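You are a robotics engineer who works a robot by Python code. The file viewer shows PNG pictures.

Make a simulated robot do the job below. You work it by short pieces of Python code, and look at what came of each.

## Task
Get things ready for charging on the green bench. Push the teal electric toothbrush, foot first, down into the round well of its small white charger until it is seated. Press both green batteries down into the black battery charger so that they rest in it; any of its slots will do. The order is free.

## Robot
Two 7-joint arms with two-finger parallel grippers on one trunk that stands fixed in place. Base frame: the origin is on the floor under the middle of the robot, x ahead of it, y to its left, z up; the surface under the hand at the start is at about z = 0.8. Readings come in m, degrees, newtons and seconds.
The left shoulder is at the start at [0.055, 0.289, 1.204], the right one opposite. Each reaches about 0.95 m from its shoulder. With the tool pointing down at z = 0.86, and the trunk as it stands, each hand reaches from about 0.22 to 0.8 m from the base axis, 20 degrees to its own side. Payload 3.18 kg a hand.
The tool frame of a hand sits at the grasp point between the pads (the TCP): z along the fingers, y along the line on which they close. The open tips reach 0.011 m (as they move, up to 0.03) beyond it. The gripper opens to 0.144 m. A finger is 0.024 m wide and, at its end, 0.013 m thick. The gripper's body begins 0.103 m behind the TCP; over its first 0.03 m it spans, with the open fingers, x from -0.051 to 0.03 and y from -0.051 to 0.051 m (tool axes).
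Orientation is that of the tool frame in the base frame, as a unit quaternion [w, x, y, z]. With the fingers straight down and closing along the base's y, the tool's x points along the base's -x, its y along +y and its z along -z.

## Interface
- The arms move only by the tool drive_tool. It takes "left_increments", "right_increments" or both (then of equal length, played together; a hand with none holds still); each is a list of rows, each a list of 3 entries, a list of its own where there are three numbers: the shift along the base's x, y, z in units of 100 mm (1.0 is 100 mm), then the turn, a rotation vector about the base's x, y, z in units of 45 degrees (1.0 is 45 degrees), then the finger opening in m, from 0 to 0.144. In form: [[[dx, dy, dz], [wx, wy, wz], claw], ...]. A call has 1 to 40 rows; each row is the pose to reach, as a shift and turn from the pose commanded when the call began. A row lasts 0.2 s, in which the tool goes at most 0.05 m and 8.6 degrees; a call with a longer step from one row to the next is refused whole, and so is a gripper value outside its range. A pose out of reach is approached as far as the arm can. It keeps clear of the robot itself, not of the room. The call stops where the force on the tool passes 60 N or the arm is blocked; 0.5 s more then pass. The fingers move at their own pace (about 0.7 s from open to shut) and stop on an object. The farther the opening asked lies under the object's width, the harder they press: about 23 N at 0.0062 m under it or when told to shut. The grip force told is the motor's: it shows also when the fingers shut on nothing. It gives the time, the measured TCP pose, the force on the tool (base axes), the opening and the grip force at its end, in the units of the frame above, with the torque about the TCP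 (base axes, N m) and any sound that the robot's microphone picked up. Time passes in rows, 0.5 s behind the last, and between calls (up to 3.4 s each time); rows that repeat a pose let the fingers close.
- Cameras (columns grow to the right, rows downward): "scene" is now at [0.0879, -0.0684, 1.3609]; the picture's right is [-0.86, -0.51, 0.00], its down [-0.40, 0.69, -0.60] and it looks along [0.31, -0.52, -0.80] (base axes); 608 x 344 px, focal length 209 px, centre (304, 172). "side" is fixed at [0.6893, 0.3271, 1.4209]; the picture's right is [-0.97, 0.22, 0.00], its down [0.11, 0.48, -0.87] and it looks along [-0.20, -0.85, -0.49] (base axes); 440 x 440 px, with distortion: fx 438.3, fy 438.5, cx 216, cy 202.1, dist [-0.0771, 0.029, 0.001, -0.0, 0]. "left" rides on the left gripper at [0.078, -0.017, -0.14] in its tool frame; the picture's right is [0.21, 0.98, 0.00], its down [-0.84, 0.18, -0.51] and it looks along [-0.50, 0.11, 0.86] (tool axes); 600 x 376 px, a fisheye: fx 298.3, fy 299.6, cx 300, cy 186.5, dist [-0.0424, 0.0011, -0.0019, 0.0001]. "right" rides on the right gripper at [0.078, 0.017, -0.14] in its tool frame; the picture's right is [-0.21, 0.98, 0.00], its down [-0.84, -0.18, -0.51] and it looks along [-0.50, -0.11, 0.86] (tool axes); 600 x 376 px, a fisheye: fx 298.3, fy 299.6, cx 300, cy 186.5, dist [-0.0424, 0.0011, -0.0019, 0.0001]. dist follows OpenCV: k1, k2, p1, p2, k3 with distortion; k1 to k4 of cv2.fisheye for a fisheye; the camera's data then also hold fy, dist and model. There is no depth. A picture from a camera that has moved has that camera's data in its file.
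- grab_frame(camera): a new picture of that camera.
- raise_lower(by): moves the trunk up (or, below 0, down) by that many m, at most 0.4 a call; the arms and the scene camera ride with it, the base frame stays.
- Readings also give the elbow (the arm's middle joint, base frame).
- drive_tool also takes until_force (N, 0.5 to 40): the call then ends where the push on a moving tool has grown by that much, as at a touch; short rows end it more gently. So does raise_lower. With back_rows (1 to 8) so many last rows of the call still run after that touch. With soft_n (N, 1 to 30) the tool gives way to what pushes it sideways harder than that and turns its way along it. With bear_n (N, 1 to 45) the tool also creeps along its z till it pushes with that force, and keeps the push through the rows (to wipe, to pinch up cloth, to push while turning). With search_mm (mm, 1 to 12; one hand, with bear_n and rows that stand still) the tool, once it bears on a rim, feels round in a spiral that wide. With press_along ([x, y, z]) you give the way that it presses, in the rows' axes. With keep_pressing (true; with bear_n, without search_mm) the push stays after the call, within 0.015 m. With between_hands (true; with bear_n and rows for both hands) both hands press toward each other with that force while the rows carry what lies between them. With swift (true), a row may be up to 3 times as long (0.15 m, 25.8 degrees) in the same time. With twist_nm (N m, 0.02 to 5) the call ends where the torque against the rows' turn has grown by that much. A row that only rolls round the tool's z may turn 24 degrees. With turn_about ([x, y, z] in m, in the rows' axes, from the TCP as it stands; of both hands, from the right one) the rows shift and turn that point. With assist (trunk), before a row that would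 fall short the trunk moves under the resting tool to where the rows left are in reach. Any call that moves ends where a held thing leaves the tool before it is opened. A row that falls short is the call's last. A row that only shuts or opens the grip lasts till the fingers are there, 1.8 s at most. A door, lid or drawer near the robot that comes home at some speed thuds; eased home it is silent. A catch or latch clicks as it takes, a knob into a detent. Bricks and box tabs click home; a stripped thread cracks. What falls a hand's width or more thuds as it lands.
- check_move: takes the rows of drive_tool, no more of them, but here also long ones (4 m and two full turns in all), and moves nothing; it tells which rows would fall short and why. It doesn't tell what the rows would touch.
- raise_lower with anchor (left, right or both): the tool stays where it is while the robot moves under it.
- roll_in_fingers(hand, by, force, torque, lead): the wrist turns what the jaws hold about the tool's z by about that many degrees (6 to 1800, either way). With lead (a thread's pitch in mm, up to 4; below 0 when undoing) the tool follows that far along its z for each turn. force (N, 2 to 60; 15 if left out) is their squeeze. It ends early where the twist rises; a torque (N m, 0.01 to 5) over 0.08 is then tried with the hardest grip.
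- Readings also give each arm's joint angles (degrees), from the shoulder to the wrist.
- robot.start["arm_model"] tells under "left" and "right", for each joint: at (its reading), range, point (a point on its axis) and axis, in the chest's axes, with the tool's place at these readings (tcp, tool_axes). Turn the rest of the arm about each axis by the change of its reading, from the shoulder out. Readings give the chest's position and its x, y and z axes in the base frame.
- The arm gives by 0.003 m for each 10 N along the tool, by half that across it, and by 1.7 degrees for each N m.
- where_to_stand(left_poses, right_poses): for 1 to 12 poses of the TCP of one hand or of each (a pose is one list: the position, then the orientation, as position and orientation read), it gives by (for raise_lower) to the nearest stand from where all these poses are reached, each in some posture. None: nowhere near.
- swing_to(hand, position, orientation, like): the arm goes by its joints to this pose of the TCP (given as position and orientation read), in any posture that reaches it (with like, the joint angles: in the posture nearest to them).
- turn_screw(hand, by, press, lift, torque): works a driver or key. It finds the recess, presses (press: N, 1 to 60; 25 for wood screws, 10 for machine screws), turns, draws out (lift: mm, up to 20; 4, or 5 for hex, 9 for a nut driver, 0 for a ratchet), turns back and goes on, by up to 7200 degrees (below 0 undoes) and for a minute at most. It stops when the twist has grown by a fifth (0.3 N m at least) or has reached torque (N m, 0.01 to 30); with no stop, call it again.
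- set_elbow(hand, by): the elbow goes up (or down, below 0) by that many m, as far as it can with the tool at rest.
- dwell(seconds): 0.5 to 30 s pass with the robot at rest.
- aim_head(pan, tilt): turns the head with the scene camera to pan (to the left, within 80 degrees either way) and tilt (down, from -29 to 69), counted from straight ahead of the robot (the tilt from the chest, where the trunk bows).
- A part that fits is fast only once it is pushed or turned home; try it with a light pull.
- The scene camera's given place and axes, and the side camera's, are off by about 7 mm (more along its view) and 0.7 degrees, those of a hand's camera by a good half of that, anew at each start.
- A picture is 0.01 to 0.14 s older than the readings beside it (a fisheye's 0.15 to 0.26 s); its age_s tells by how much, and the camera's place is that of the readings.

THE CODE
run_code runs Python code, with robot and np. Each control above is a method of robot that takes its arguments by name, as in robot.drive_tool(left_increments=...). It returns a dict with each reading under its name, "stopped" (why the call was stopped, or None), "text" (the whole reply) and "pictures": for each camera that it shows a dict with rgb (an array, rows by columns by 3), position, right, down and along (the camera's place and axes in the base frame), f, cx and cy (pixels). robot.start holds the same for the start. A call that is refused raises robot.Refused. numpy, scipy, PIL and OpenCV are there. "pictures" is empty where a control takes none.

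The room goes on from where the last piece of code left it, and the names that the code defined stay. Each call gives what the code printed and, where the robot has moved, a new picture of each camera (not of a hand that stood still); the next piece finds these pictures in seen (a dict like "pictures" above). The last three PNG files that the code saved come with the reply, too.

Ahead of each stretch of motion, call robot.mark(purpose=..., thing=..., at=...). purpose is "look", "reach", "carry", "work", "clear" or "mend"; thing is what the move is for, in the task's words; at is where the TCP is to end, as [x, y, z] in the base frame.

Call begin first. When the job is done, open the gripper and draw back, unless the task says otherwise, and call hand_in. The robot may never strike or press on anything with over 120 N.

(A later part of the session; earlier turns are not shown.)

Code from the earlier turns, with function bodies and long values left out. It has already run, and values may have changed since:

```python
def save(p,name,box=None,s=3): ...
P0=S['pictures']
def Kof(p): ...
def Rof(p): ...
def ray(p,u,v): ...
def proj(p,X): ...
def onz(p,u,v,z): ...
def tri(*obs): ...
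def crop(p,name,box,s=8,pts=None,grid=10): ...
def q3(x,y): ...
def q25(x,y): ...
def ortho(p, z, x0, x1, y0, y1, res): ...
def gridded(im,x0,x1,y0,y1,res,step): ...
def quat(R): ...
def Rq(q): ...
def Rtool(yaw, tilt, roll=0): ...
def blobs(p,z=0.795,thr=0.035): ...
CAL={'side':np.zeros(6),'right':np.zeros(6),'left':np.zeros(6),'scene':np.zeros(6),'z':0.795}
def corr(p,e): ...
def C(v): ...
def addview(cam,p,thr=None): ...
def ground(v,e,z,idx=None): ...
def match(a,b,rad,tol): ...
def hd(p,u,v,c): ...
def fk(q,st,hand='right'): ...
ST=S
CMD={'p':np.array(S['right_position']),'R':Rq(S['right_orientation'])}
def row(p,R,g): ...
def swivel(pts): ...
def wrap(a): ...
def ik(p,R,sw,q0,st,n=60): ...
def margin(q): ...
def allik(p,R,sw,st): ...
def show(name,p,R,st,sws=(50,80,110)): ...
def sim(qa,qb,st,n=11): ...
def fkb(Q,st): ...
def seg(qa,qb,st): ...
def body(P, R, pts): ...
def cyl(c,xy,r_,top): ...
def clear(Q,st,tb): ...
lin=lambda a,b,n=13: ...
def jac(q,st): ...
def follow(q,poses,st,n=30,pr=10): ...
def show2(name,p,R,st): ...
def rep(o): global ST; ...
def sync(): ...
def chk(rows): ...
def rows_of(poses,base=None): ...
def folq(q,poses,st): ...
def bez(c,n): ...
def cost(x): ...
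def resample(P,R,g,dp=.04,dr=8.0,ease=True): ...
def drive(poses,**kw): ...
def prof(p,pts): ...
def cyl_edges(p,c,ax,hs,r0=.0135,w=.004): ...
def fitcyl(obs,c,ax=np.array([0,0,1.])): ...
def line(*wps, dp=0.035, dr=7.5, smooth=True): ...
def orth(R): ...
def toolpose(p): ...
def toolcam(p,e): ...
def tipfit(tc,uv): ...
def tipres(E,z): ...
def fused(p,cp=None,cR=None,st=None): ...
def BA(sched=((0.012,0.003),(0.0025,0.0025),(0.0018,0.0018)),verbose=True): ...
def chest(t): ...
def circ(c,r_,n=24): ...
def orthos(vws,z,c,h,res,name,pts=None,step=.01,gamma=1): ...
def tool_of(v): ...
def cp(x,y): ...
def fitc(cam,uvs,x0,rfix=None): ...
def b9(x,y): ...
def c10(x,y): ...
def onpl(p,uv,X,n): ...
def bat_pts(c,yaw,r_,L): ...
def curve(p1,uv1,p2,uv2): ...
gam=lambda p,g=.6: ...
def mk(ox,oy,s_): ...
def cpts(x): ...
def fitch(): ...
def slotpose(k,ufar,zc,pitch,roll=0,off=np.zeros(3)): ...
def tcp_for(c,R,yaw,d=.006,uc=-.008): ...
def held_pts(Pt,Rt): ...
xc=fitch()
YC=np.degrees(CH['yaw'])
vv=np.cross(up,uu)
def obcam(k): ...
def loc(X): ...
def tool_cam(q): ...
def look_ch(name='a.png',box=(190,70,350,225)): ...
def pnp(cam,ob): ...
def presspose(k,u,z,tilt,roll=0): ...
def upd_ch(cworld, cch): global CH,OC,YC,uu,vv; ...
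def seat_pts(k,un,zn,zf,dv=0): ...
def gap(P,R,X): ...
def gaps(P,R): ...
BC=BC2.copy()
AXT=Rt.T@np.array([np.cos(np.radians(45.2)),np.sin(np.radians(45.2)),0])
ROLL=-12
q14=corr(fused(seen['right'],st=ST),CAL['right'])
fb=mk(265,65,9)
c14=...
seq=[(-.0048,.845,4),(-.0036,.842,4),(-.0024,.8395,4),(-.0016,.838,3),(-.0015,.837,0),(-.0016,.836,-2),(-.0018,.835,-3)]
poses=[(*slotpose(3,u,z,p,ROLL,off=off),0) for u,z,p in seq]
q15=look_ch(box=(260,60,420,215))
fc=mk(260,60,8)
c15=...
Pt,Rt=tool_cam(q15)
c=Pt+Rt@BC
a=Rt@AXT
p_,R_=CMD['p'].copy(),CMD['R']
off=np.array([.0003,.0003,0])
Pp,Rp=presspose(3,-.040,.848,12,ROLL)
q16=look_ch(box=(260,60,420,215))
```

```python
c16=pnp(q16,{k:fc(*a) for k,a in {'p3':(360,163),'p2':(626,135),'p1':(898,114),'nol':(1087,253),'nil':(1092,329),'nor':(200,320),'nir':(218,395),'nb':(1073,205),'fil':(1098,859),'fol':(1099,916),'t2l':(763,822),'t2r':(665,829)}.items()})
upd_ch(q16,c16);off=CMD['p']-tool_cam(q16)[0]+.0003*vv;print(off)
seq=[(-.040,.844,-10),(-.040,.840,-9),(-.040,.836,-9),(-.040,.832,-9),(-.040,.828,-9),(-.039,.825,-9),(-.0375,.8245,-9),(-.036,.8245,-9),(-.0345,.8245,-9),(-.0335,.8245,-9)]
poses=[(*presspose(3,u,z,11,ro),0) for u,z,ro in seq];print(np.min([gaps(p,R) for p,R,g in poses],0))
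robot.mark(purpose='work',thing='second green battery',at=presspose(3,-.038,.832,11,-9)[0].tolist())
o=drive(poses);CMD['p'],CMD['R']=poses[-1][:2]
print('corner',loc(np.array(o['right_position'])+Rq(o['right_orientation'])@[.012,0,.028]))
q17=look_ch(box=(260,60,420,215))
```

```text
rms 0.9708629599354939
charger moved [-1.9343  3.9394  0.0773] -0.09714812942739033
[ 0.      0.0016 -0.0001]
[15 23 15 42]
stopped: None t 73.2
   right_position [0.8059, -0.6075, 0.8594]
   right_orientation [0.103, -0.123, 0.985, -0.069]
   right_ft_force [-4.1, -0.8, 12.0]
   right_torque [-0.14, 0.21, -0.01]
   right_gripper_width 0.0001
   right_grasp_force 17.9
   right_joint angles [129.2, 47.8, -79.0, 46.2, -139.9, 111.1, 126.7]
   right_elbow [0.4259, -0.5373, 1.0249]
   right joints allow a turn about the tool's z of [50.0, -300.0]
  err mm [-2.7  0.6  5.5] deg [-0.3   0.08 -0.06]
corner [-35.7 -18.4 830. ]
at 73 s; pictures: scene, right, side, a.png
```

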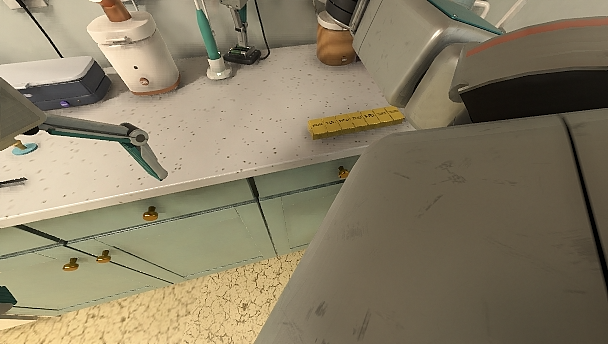

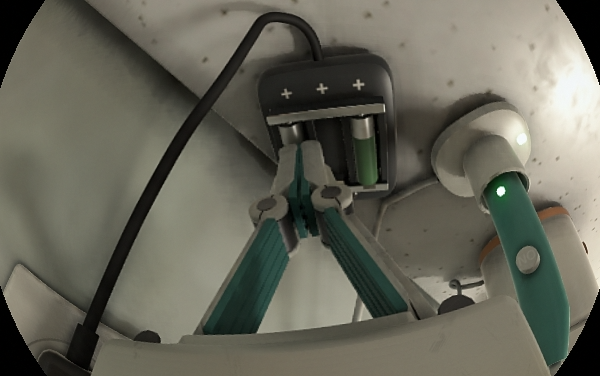

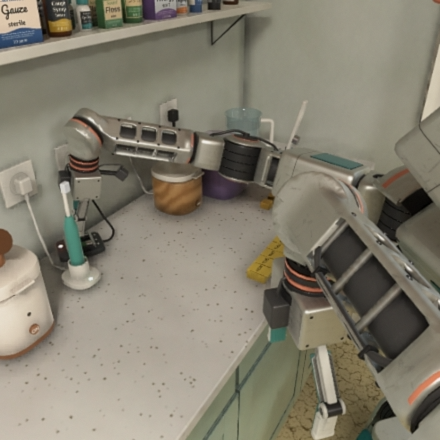

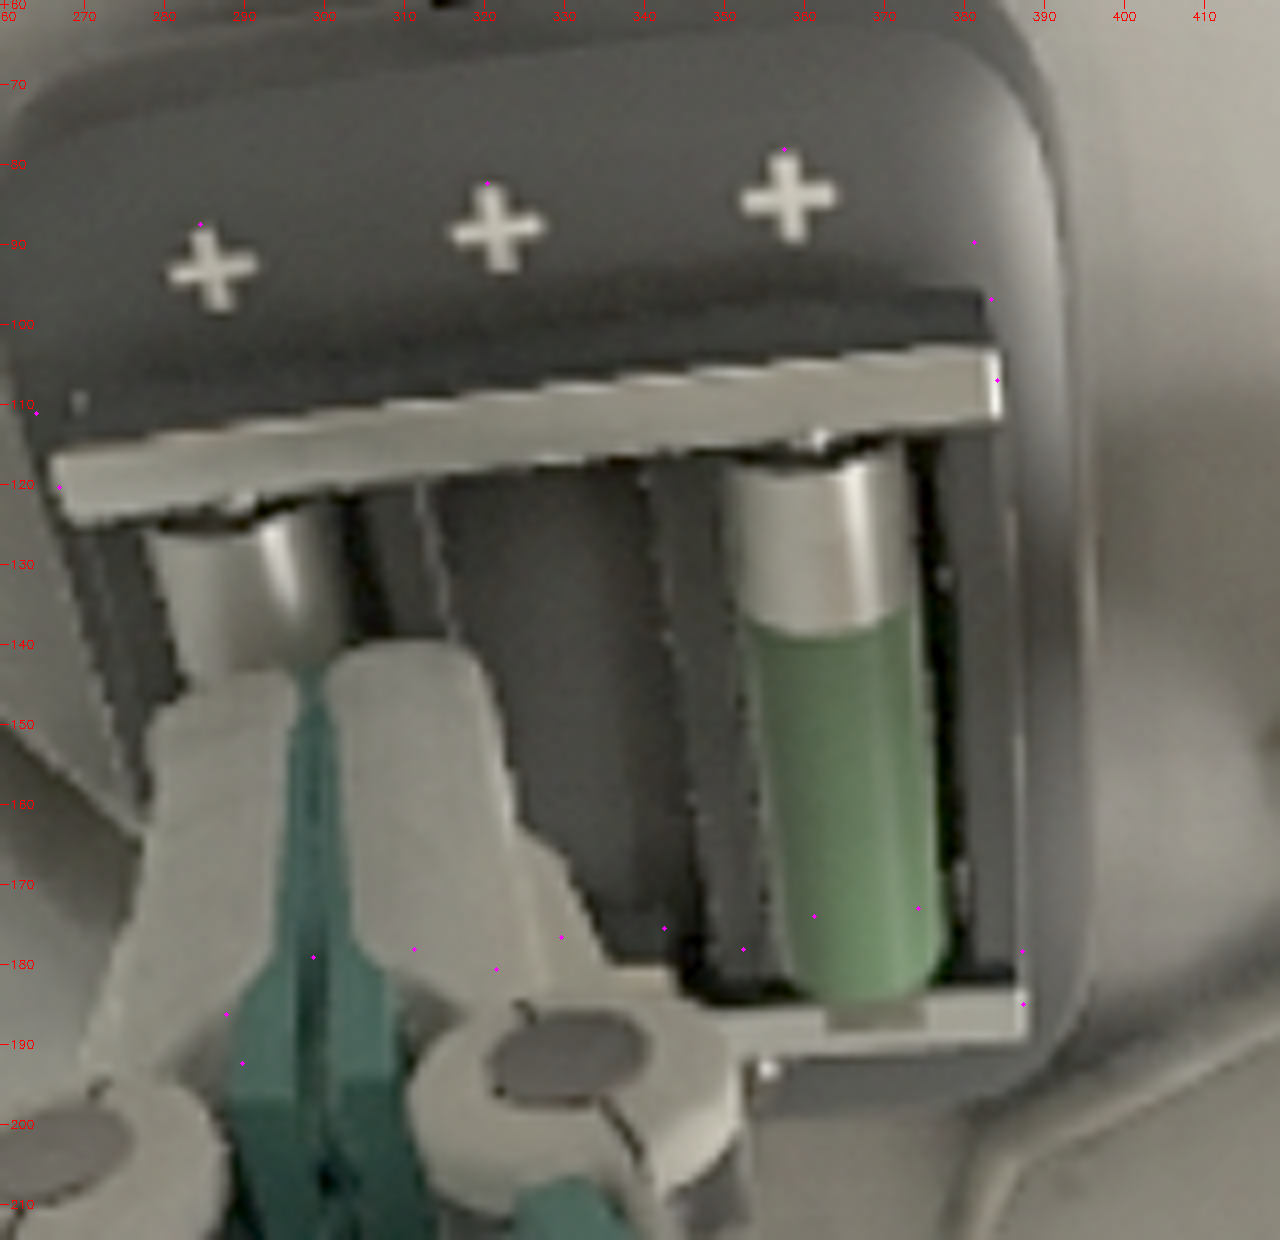

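```python
p_=np.array(ST['right_position']);R_=CMD['R']
PE=np.array([.70,-.585,.95]);RE=Rtool(-4,32)
first=[(p_+[.0005,0,.001],R_,0),(p_+[0,.001,.012],R_,0)]
keep=dict(CMD);CMD['p']=first[-1][0];CMD['g']=.0
rest=line((p_+[-.012,.012,.04],Rtool(YC,14,-9),.0),(p_+[-.06,.015,.07],Rtool(5,22,-4),.01),(PE,RE,.085),dp=.028)
CMD.update(keep);poses=first+[(p,R,g if g>.012 else 0) for p,R,g in rest]
print([(gaps(p,R),round(g,3)) for p,R,g in poses]);t=chk(rows_of(poses));print(t)
robot.mark(purpose='clear',thing='black battery charger',at=PE.tolist())
if t.startswith('every') and np.min([gaps(p,R) for p,R,g in poses])>=10: o=drive(poses)
```

```text
[([17, 26, 17, 42], 0), ([16, 27, 18, 41], 0), ([22, 31, 26, 42], 0), ([30, 36, 42, 50], 0), ([45, 37, 60, 67], 0.019), ([64, 48, 79, 80], 0.04), ([84, 65, 99, 90], 0.07), ([93, 73, 106, 95], 0.085)]
every row is in reach
stopped: None t 75.3
   right_position [0.7004, -0.5845, 0.9504]
   right_orientation [0.277, 0.035, 0.96, -0.012]
   right_ft_force [-0.3, 0.5, 0.2]
   right_torque [-0.01, 0.0, -0.01]
   right_gripper_width 0.0848
   right_grasp_force 0.0
   right_joint angles [123.4, 76.2, -62.4, 93.6, -133.4, 106.3, 165.7]
   right_elbow [0.2744, -0.6328, 1.0066]
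   right joints allow a turn about the tool's z of [10.0, -340.0]
  err mm [0.4 0.5 0.4] deg [-0.22 -0.18 -0.24]
at 75 s; pictures: scene, right, side
```

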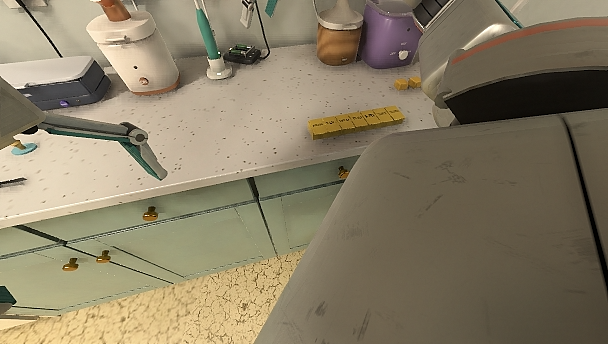

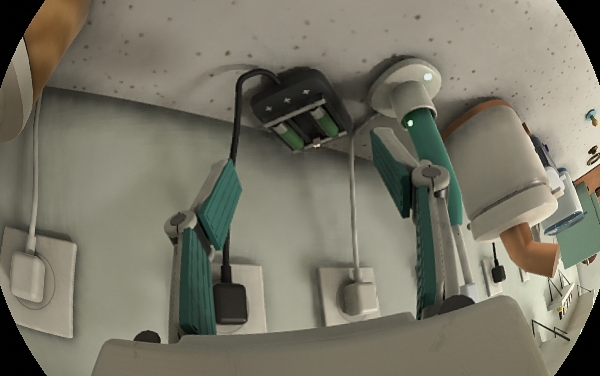

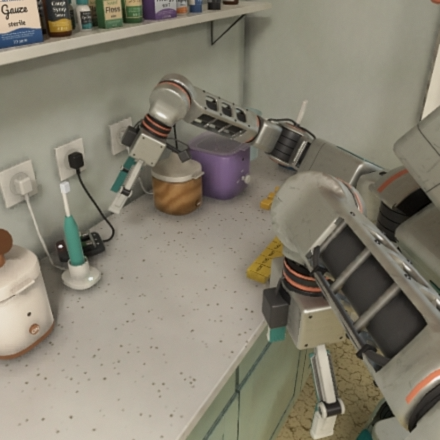

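```python
q18=corr(fused(seen['right'],st=ST),CAL['right'])
crop(gam(q18,.6),'a.png',(245,60,360,165),12,pts=proj(q18,list(cpts(xc).values())))
crop(np.hstack([P0['side']['rgb'][90:370,0:320],seen['side']['rgb'][90:370,0:320]]),'b.png',(0,0,640,280),2.5,grid=0)
print(o['text'])
```

```text
t: 75.3
left_position: [0.4959, -0.0263, 0.9369]
left_orientation: [0.001, -0.003, 1.0, -0.003]
left_ft_force: [0.1, -0.1, 0.2]
left_torque: [-0.01, -0.01, 0.01]
left_gripper_width: 0.1441
left_grasp_force: 0.0
left_joint angles: [151.7, 8.6, -88.1, 100.0, -96.8, 110.5, -123.3]
left_elbow: [0.4815, 0.3113, 1.1659]
right_position: [0.7004, -0.5845, 0.9504]
right_orientation: [0.277, 0.035, 0.96, -0.012]
right_ft_force: [-0.3, 0.5, 0.2]
right_torque: [-0.01, 0.0, -0.01]
right_gripper_width: 0.0848
right_grasp_force: 0.0
right_joint angles: [123.4, 76.2, -62.4, 93.6, -133.4, 106.3, 165.7]
right_elbow: [0.2744, -0.6328, 1.0066]
right joints allow a turn about the tool's z of: [10.0, -340.0]
trunk travel left (down, up): [-0.081, 0.288]
chest position: [0.1454, 0.0003, 1.0013]
chest axes: [[0.8378, 0.0, -0.546], [0.0, 1.0, 0.0], [0.546, 0.0, 0.8378]]
head pan, tilt: [-59.7, 52.8]
at 75 s; pictures: a.png, b.png
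```

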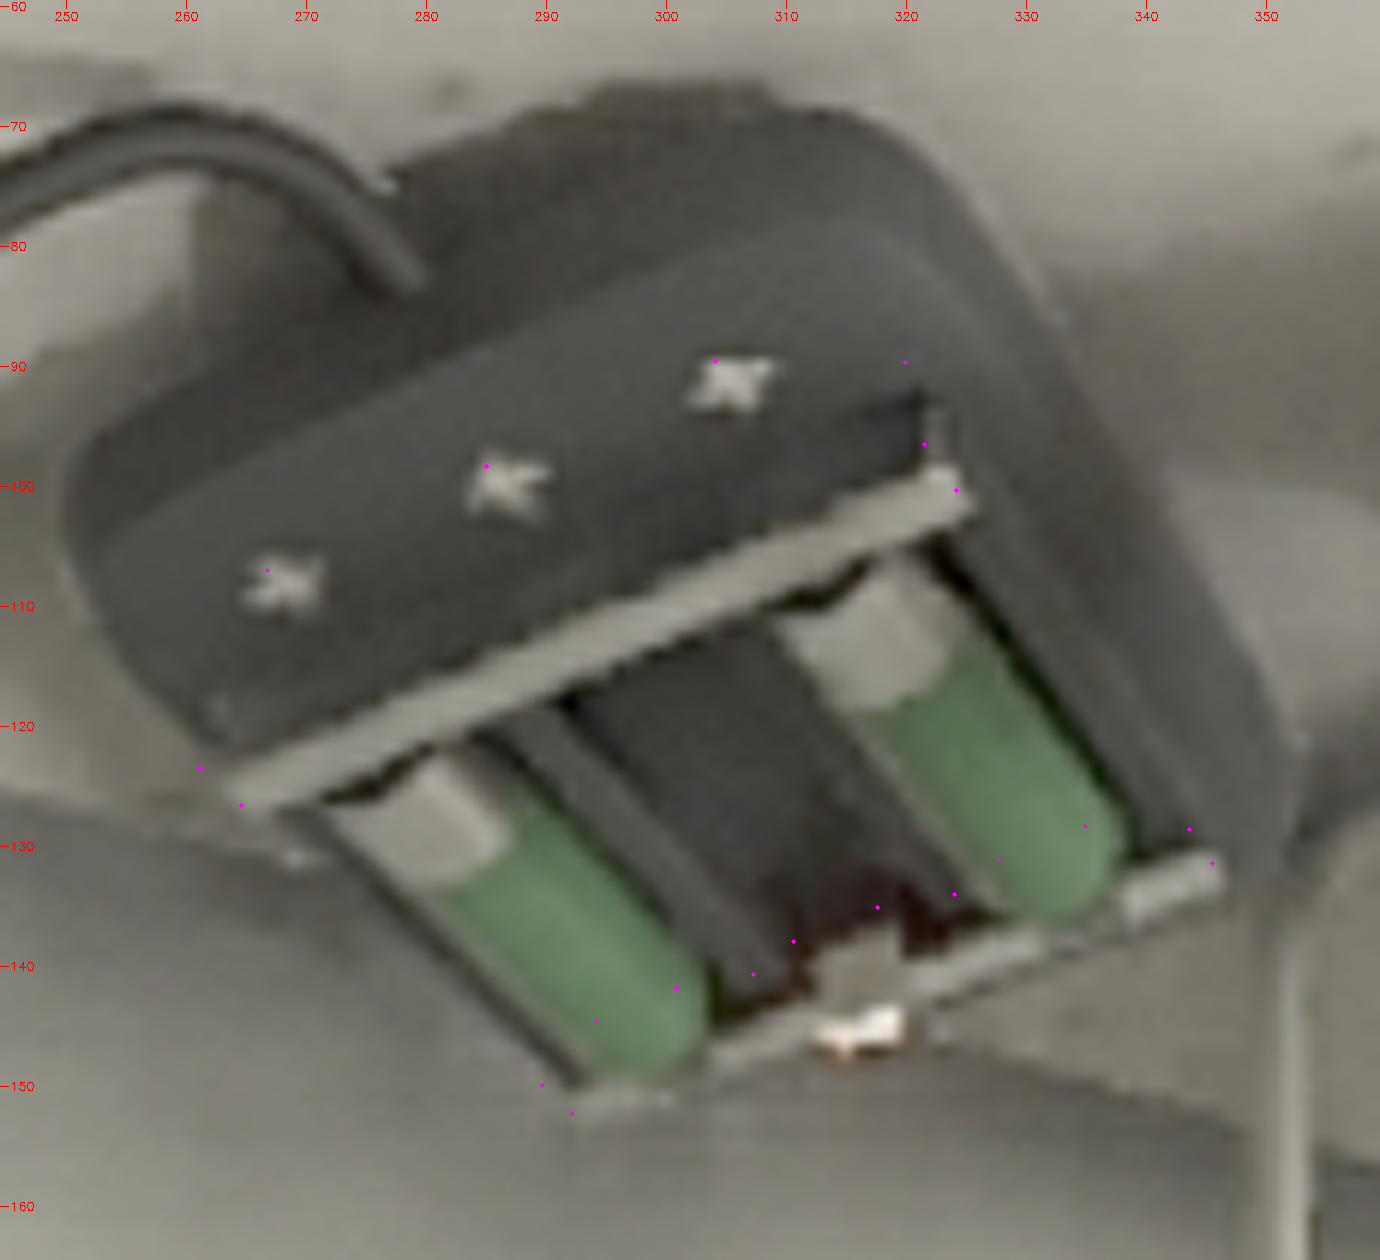

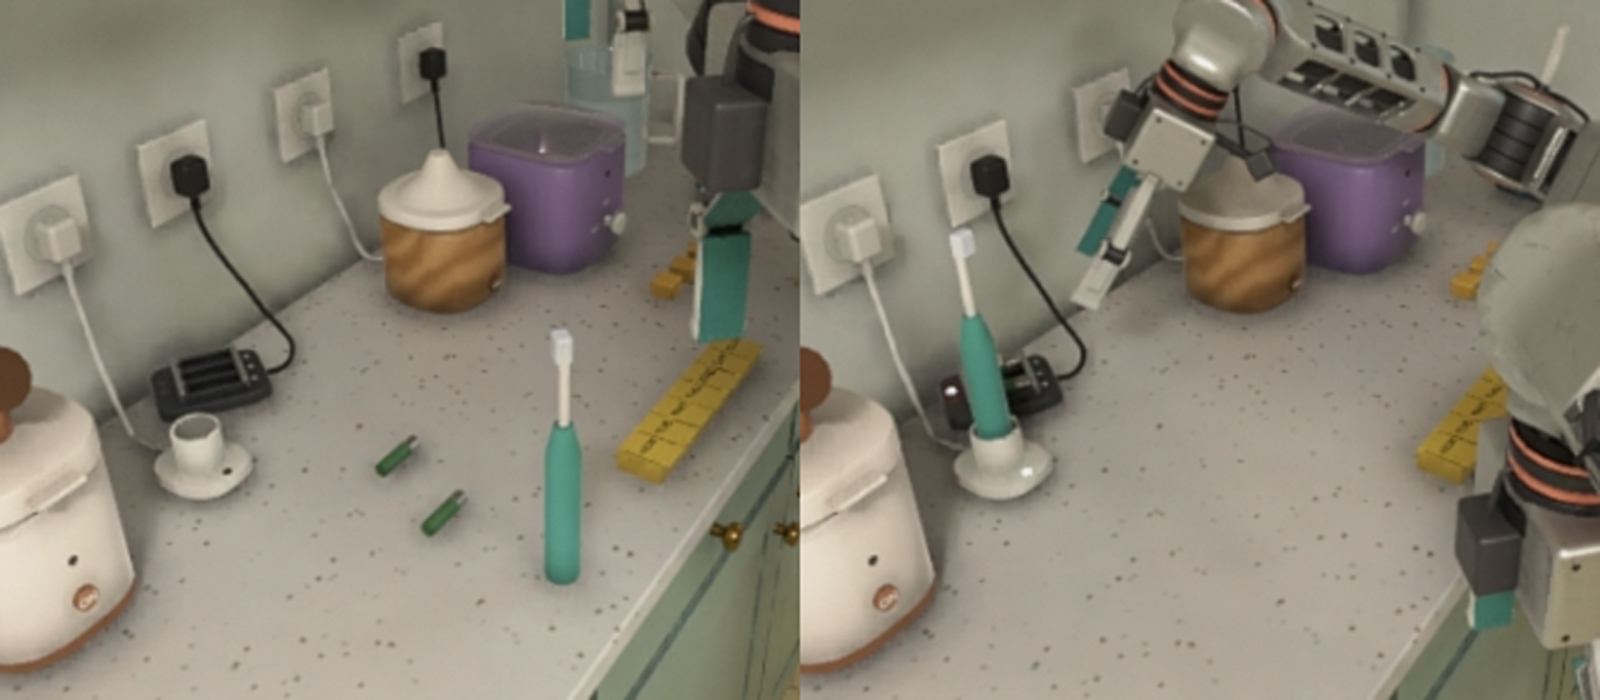

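Request:
hand_in()

```text
Handed in.
```

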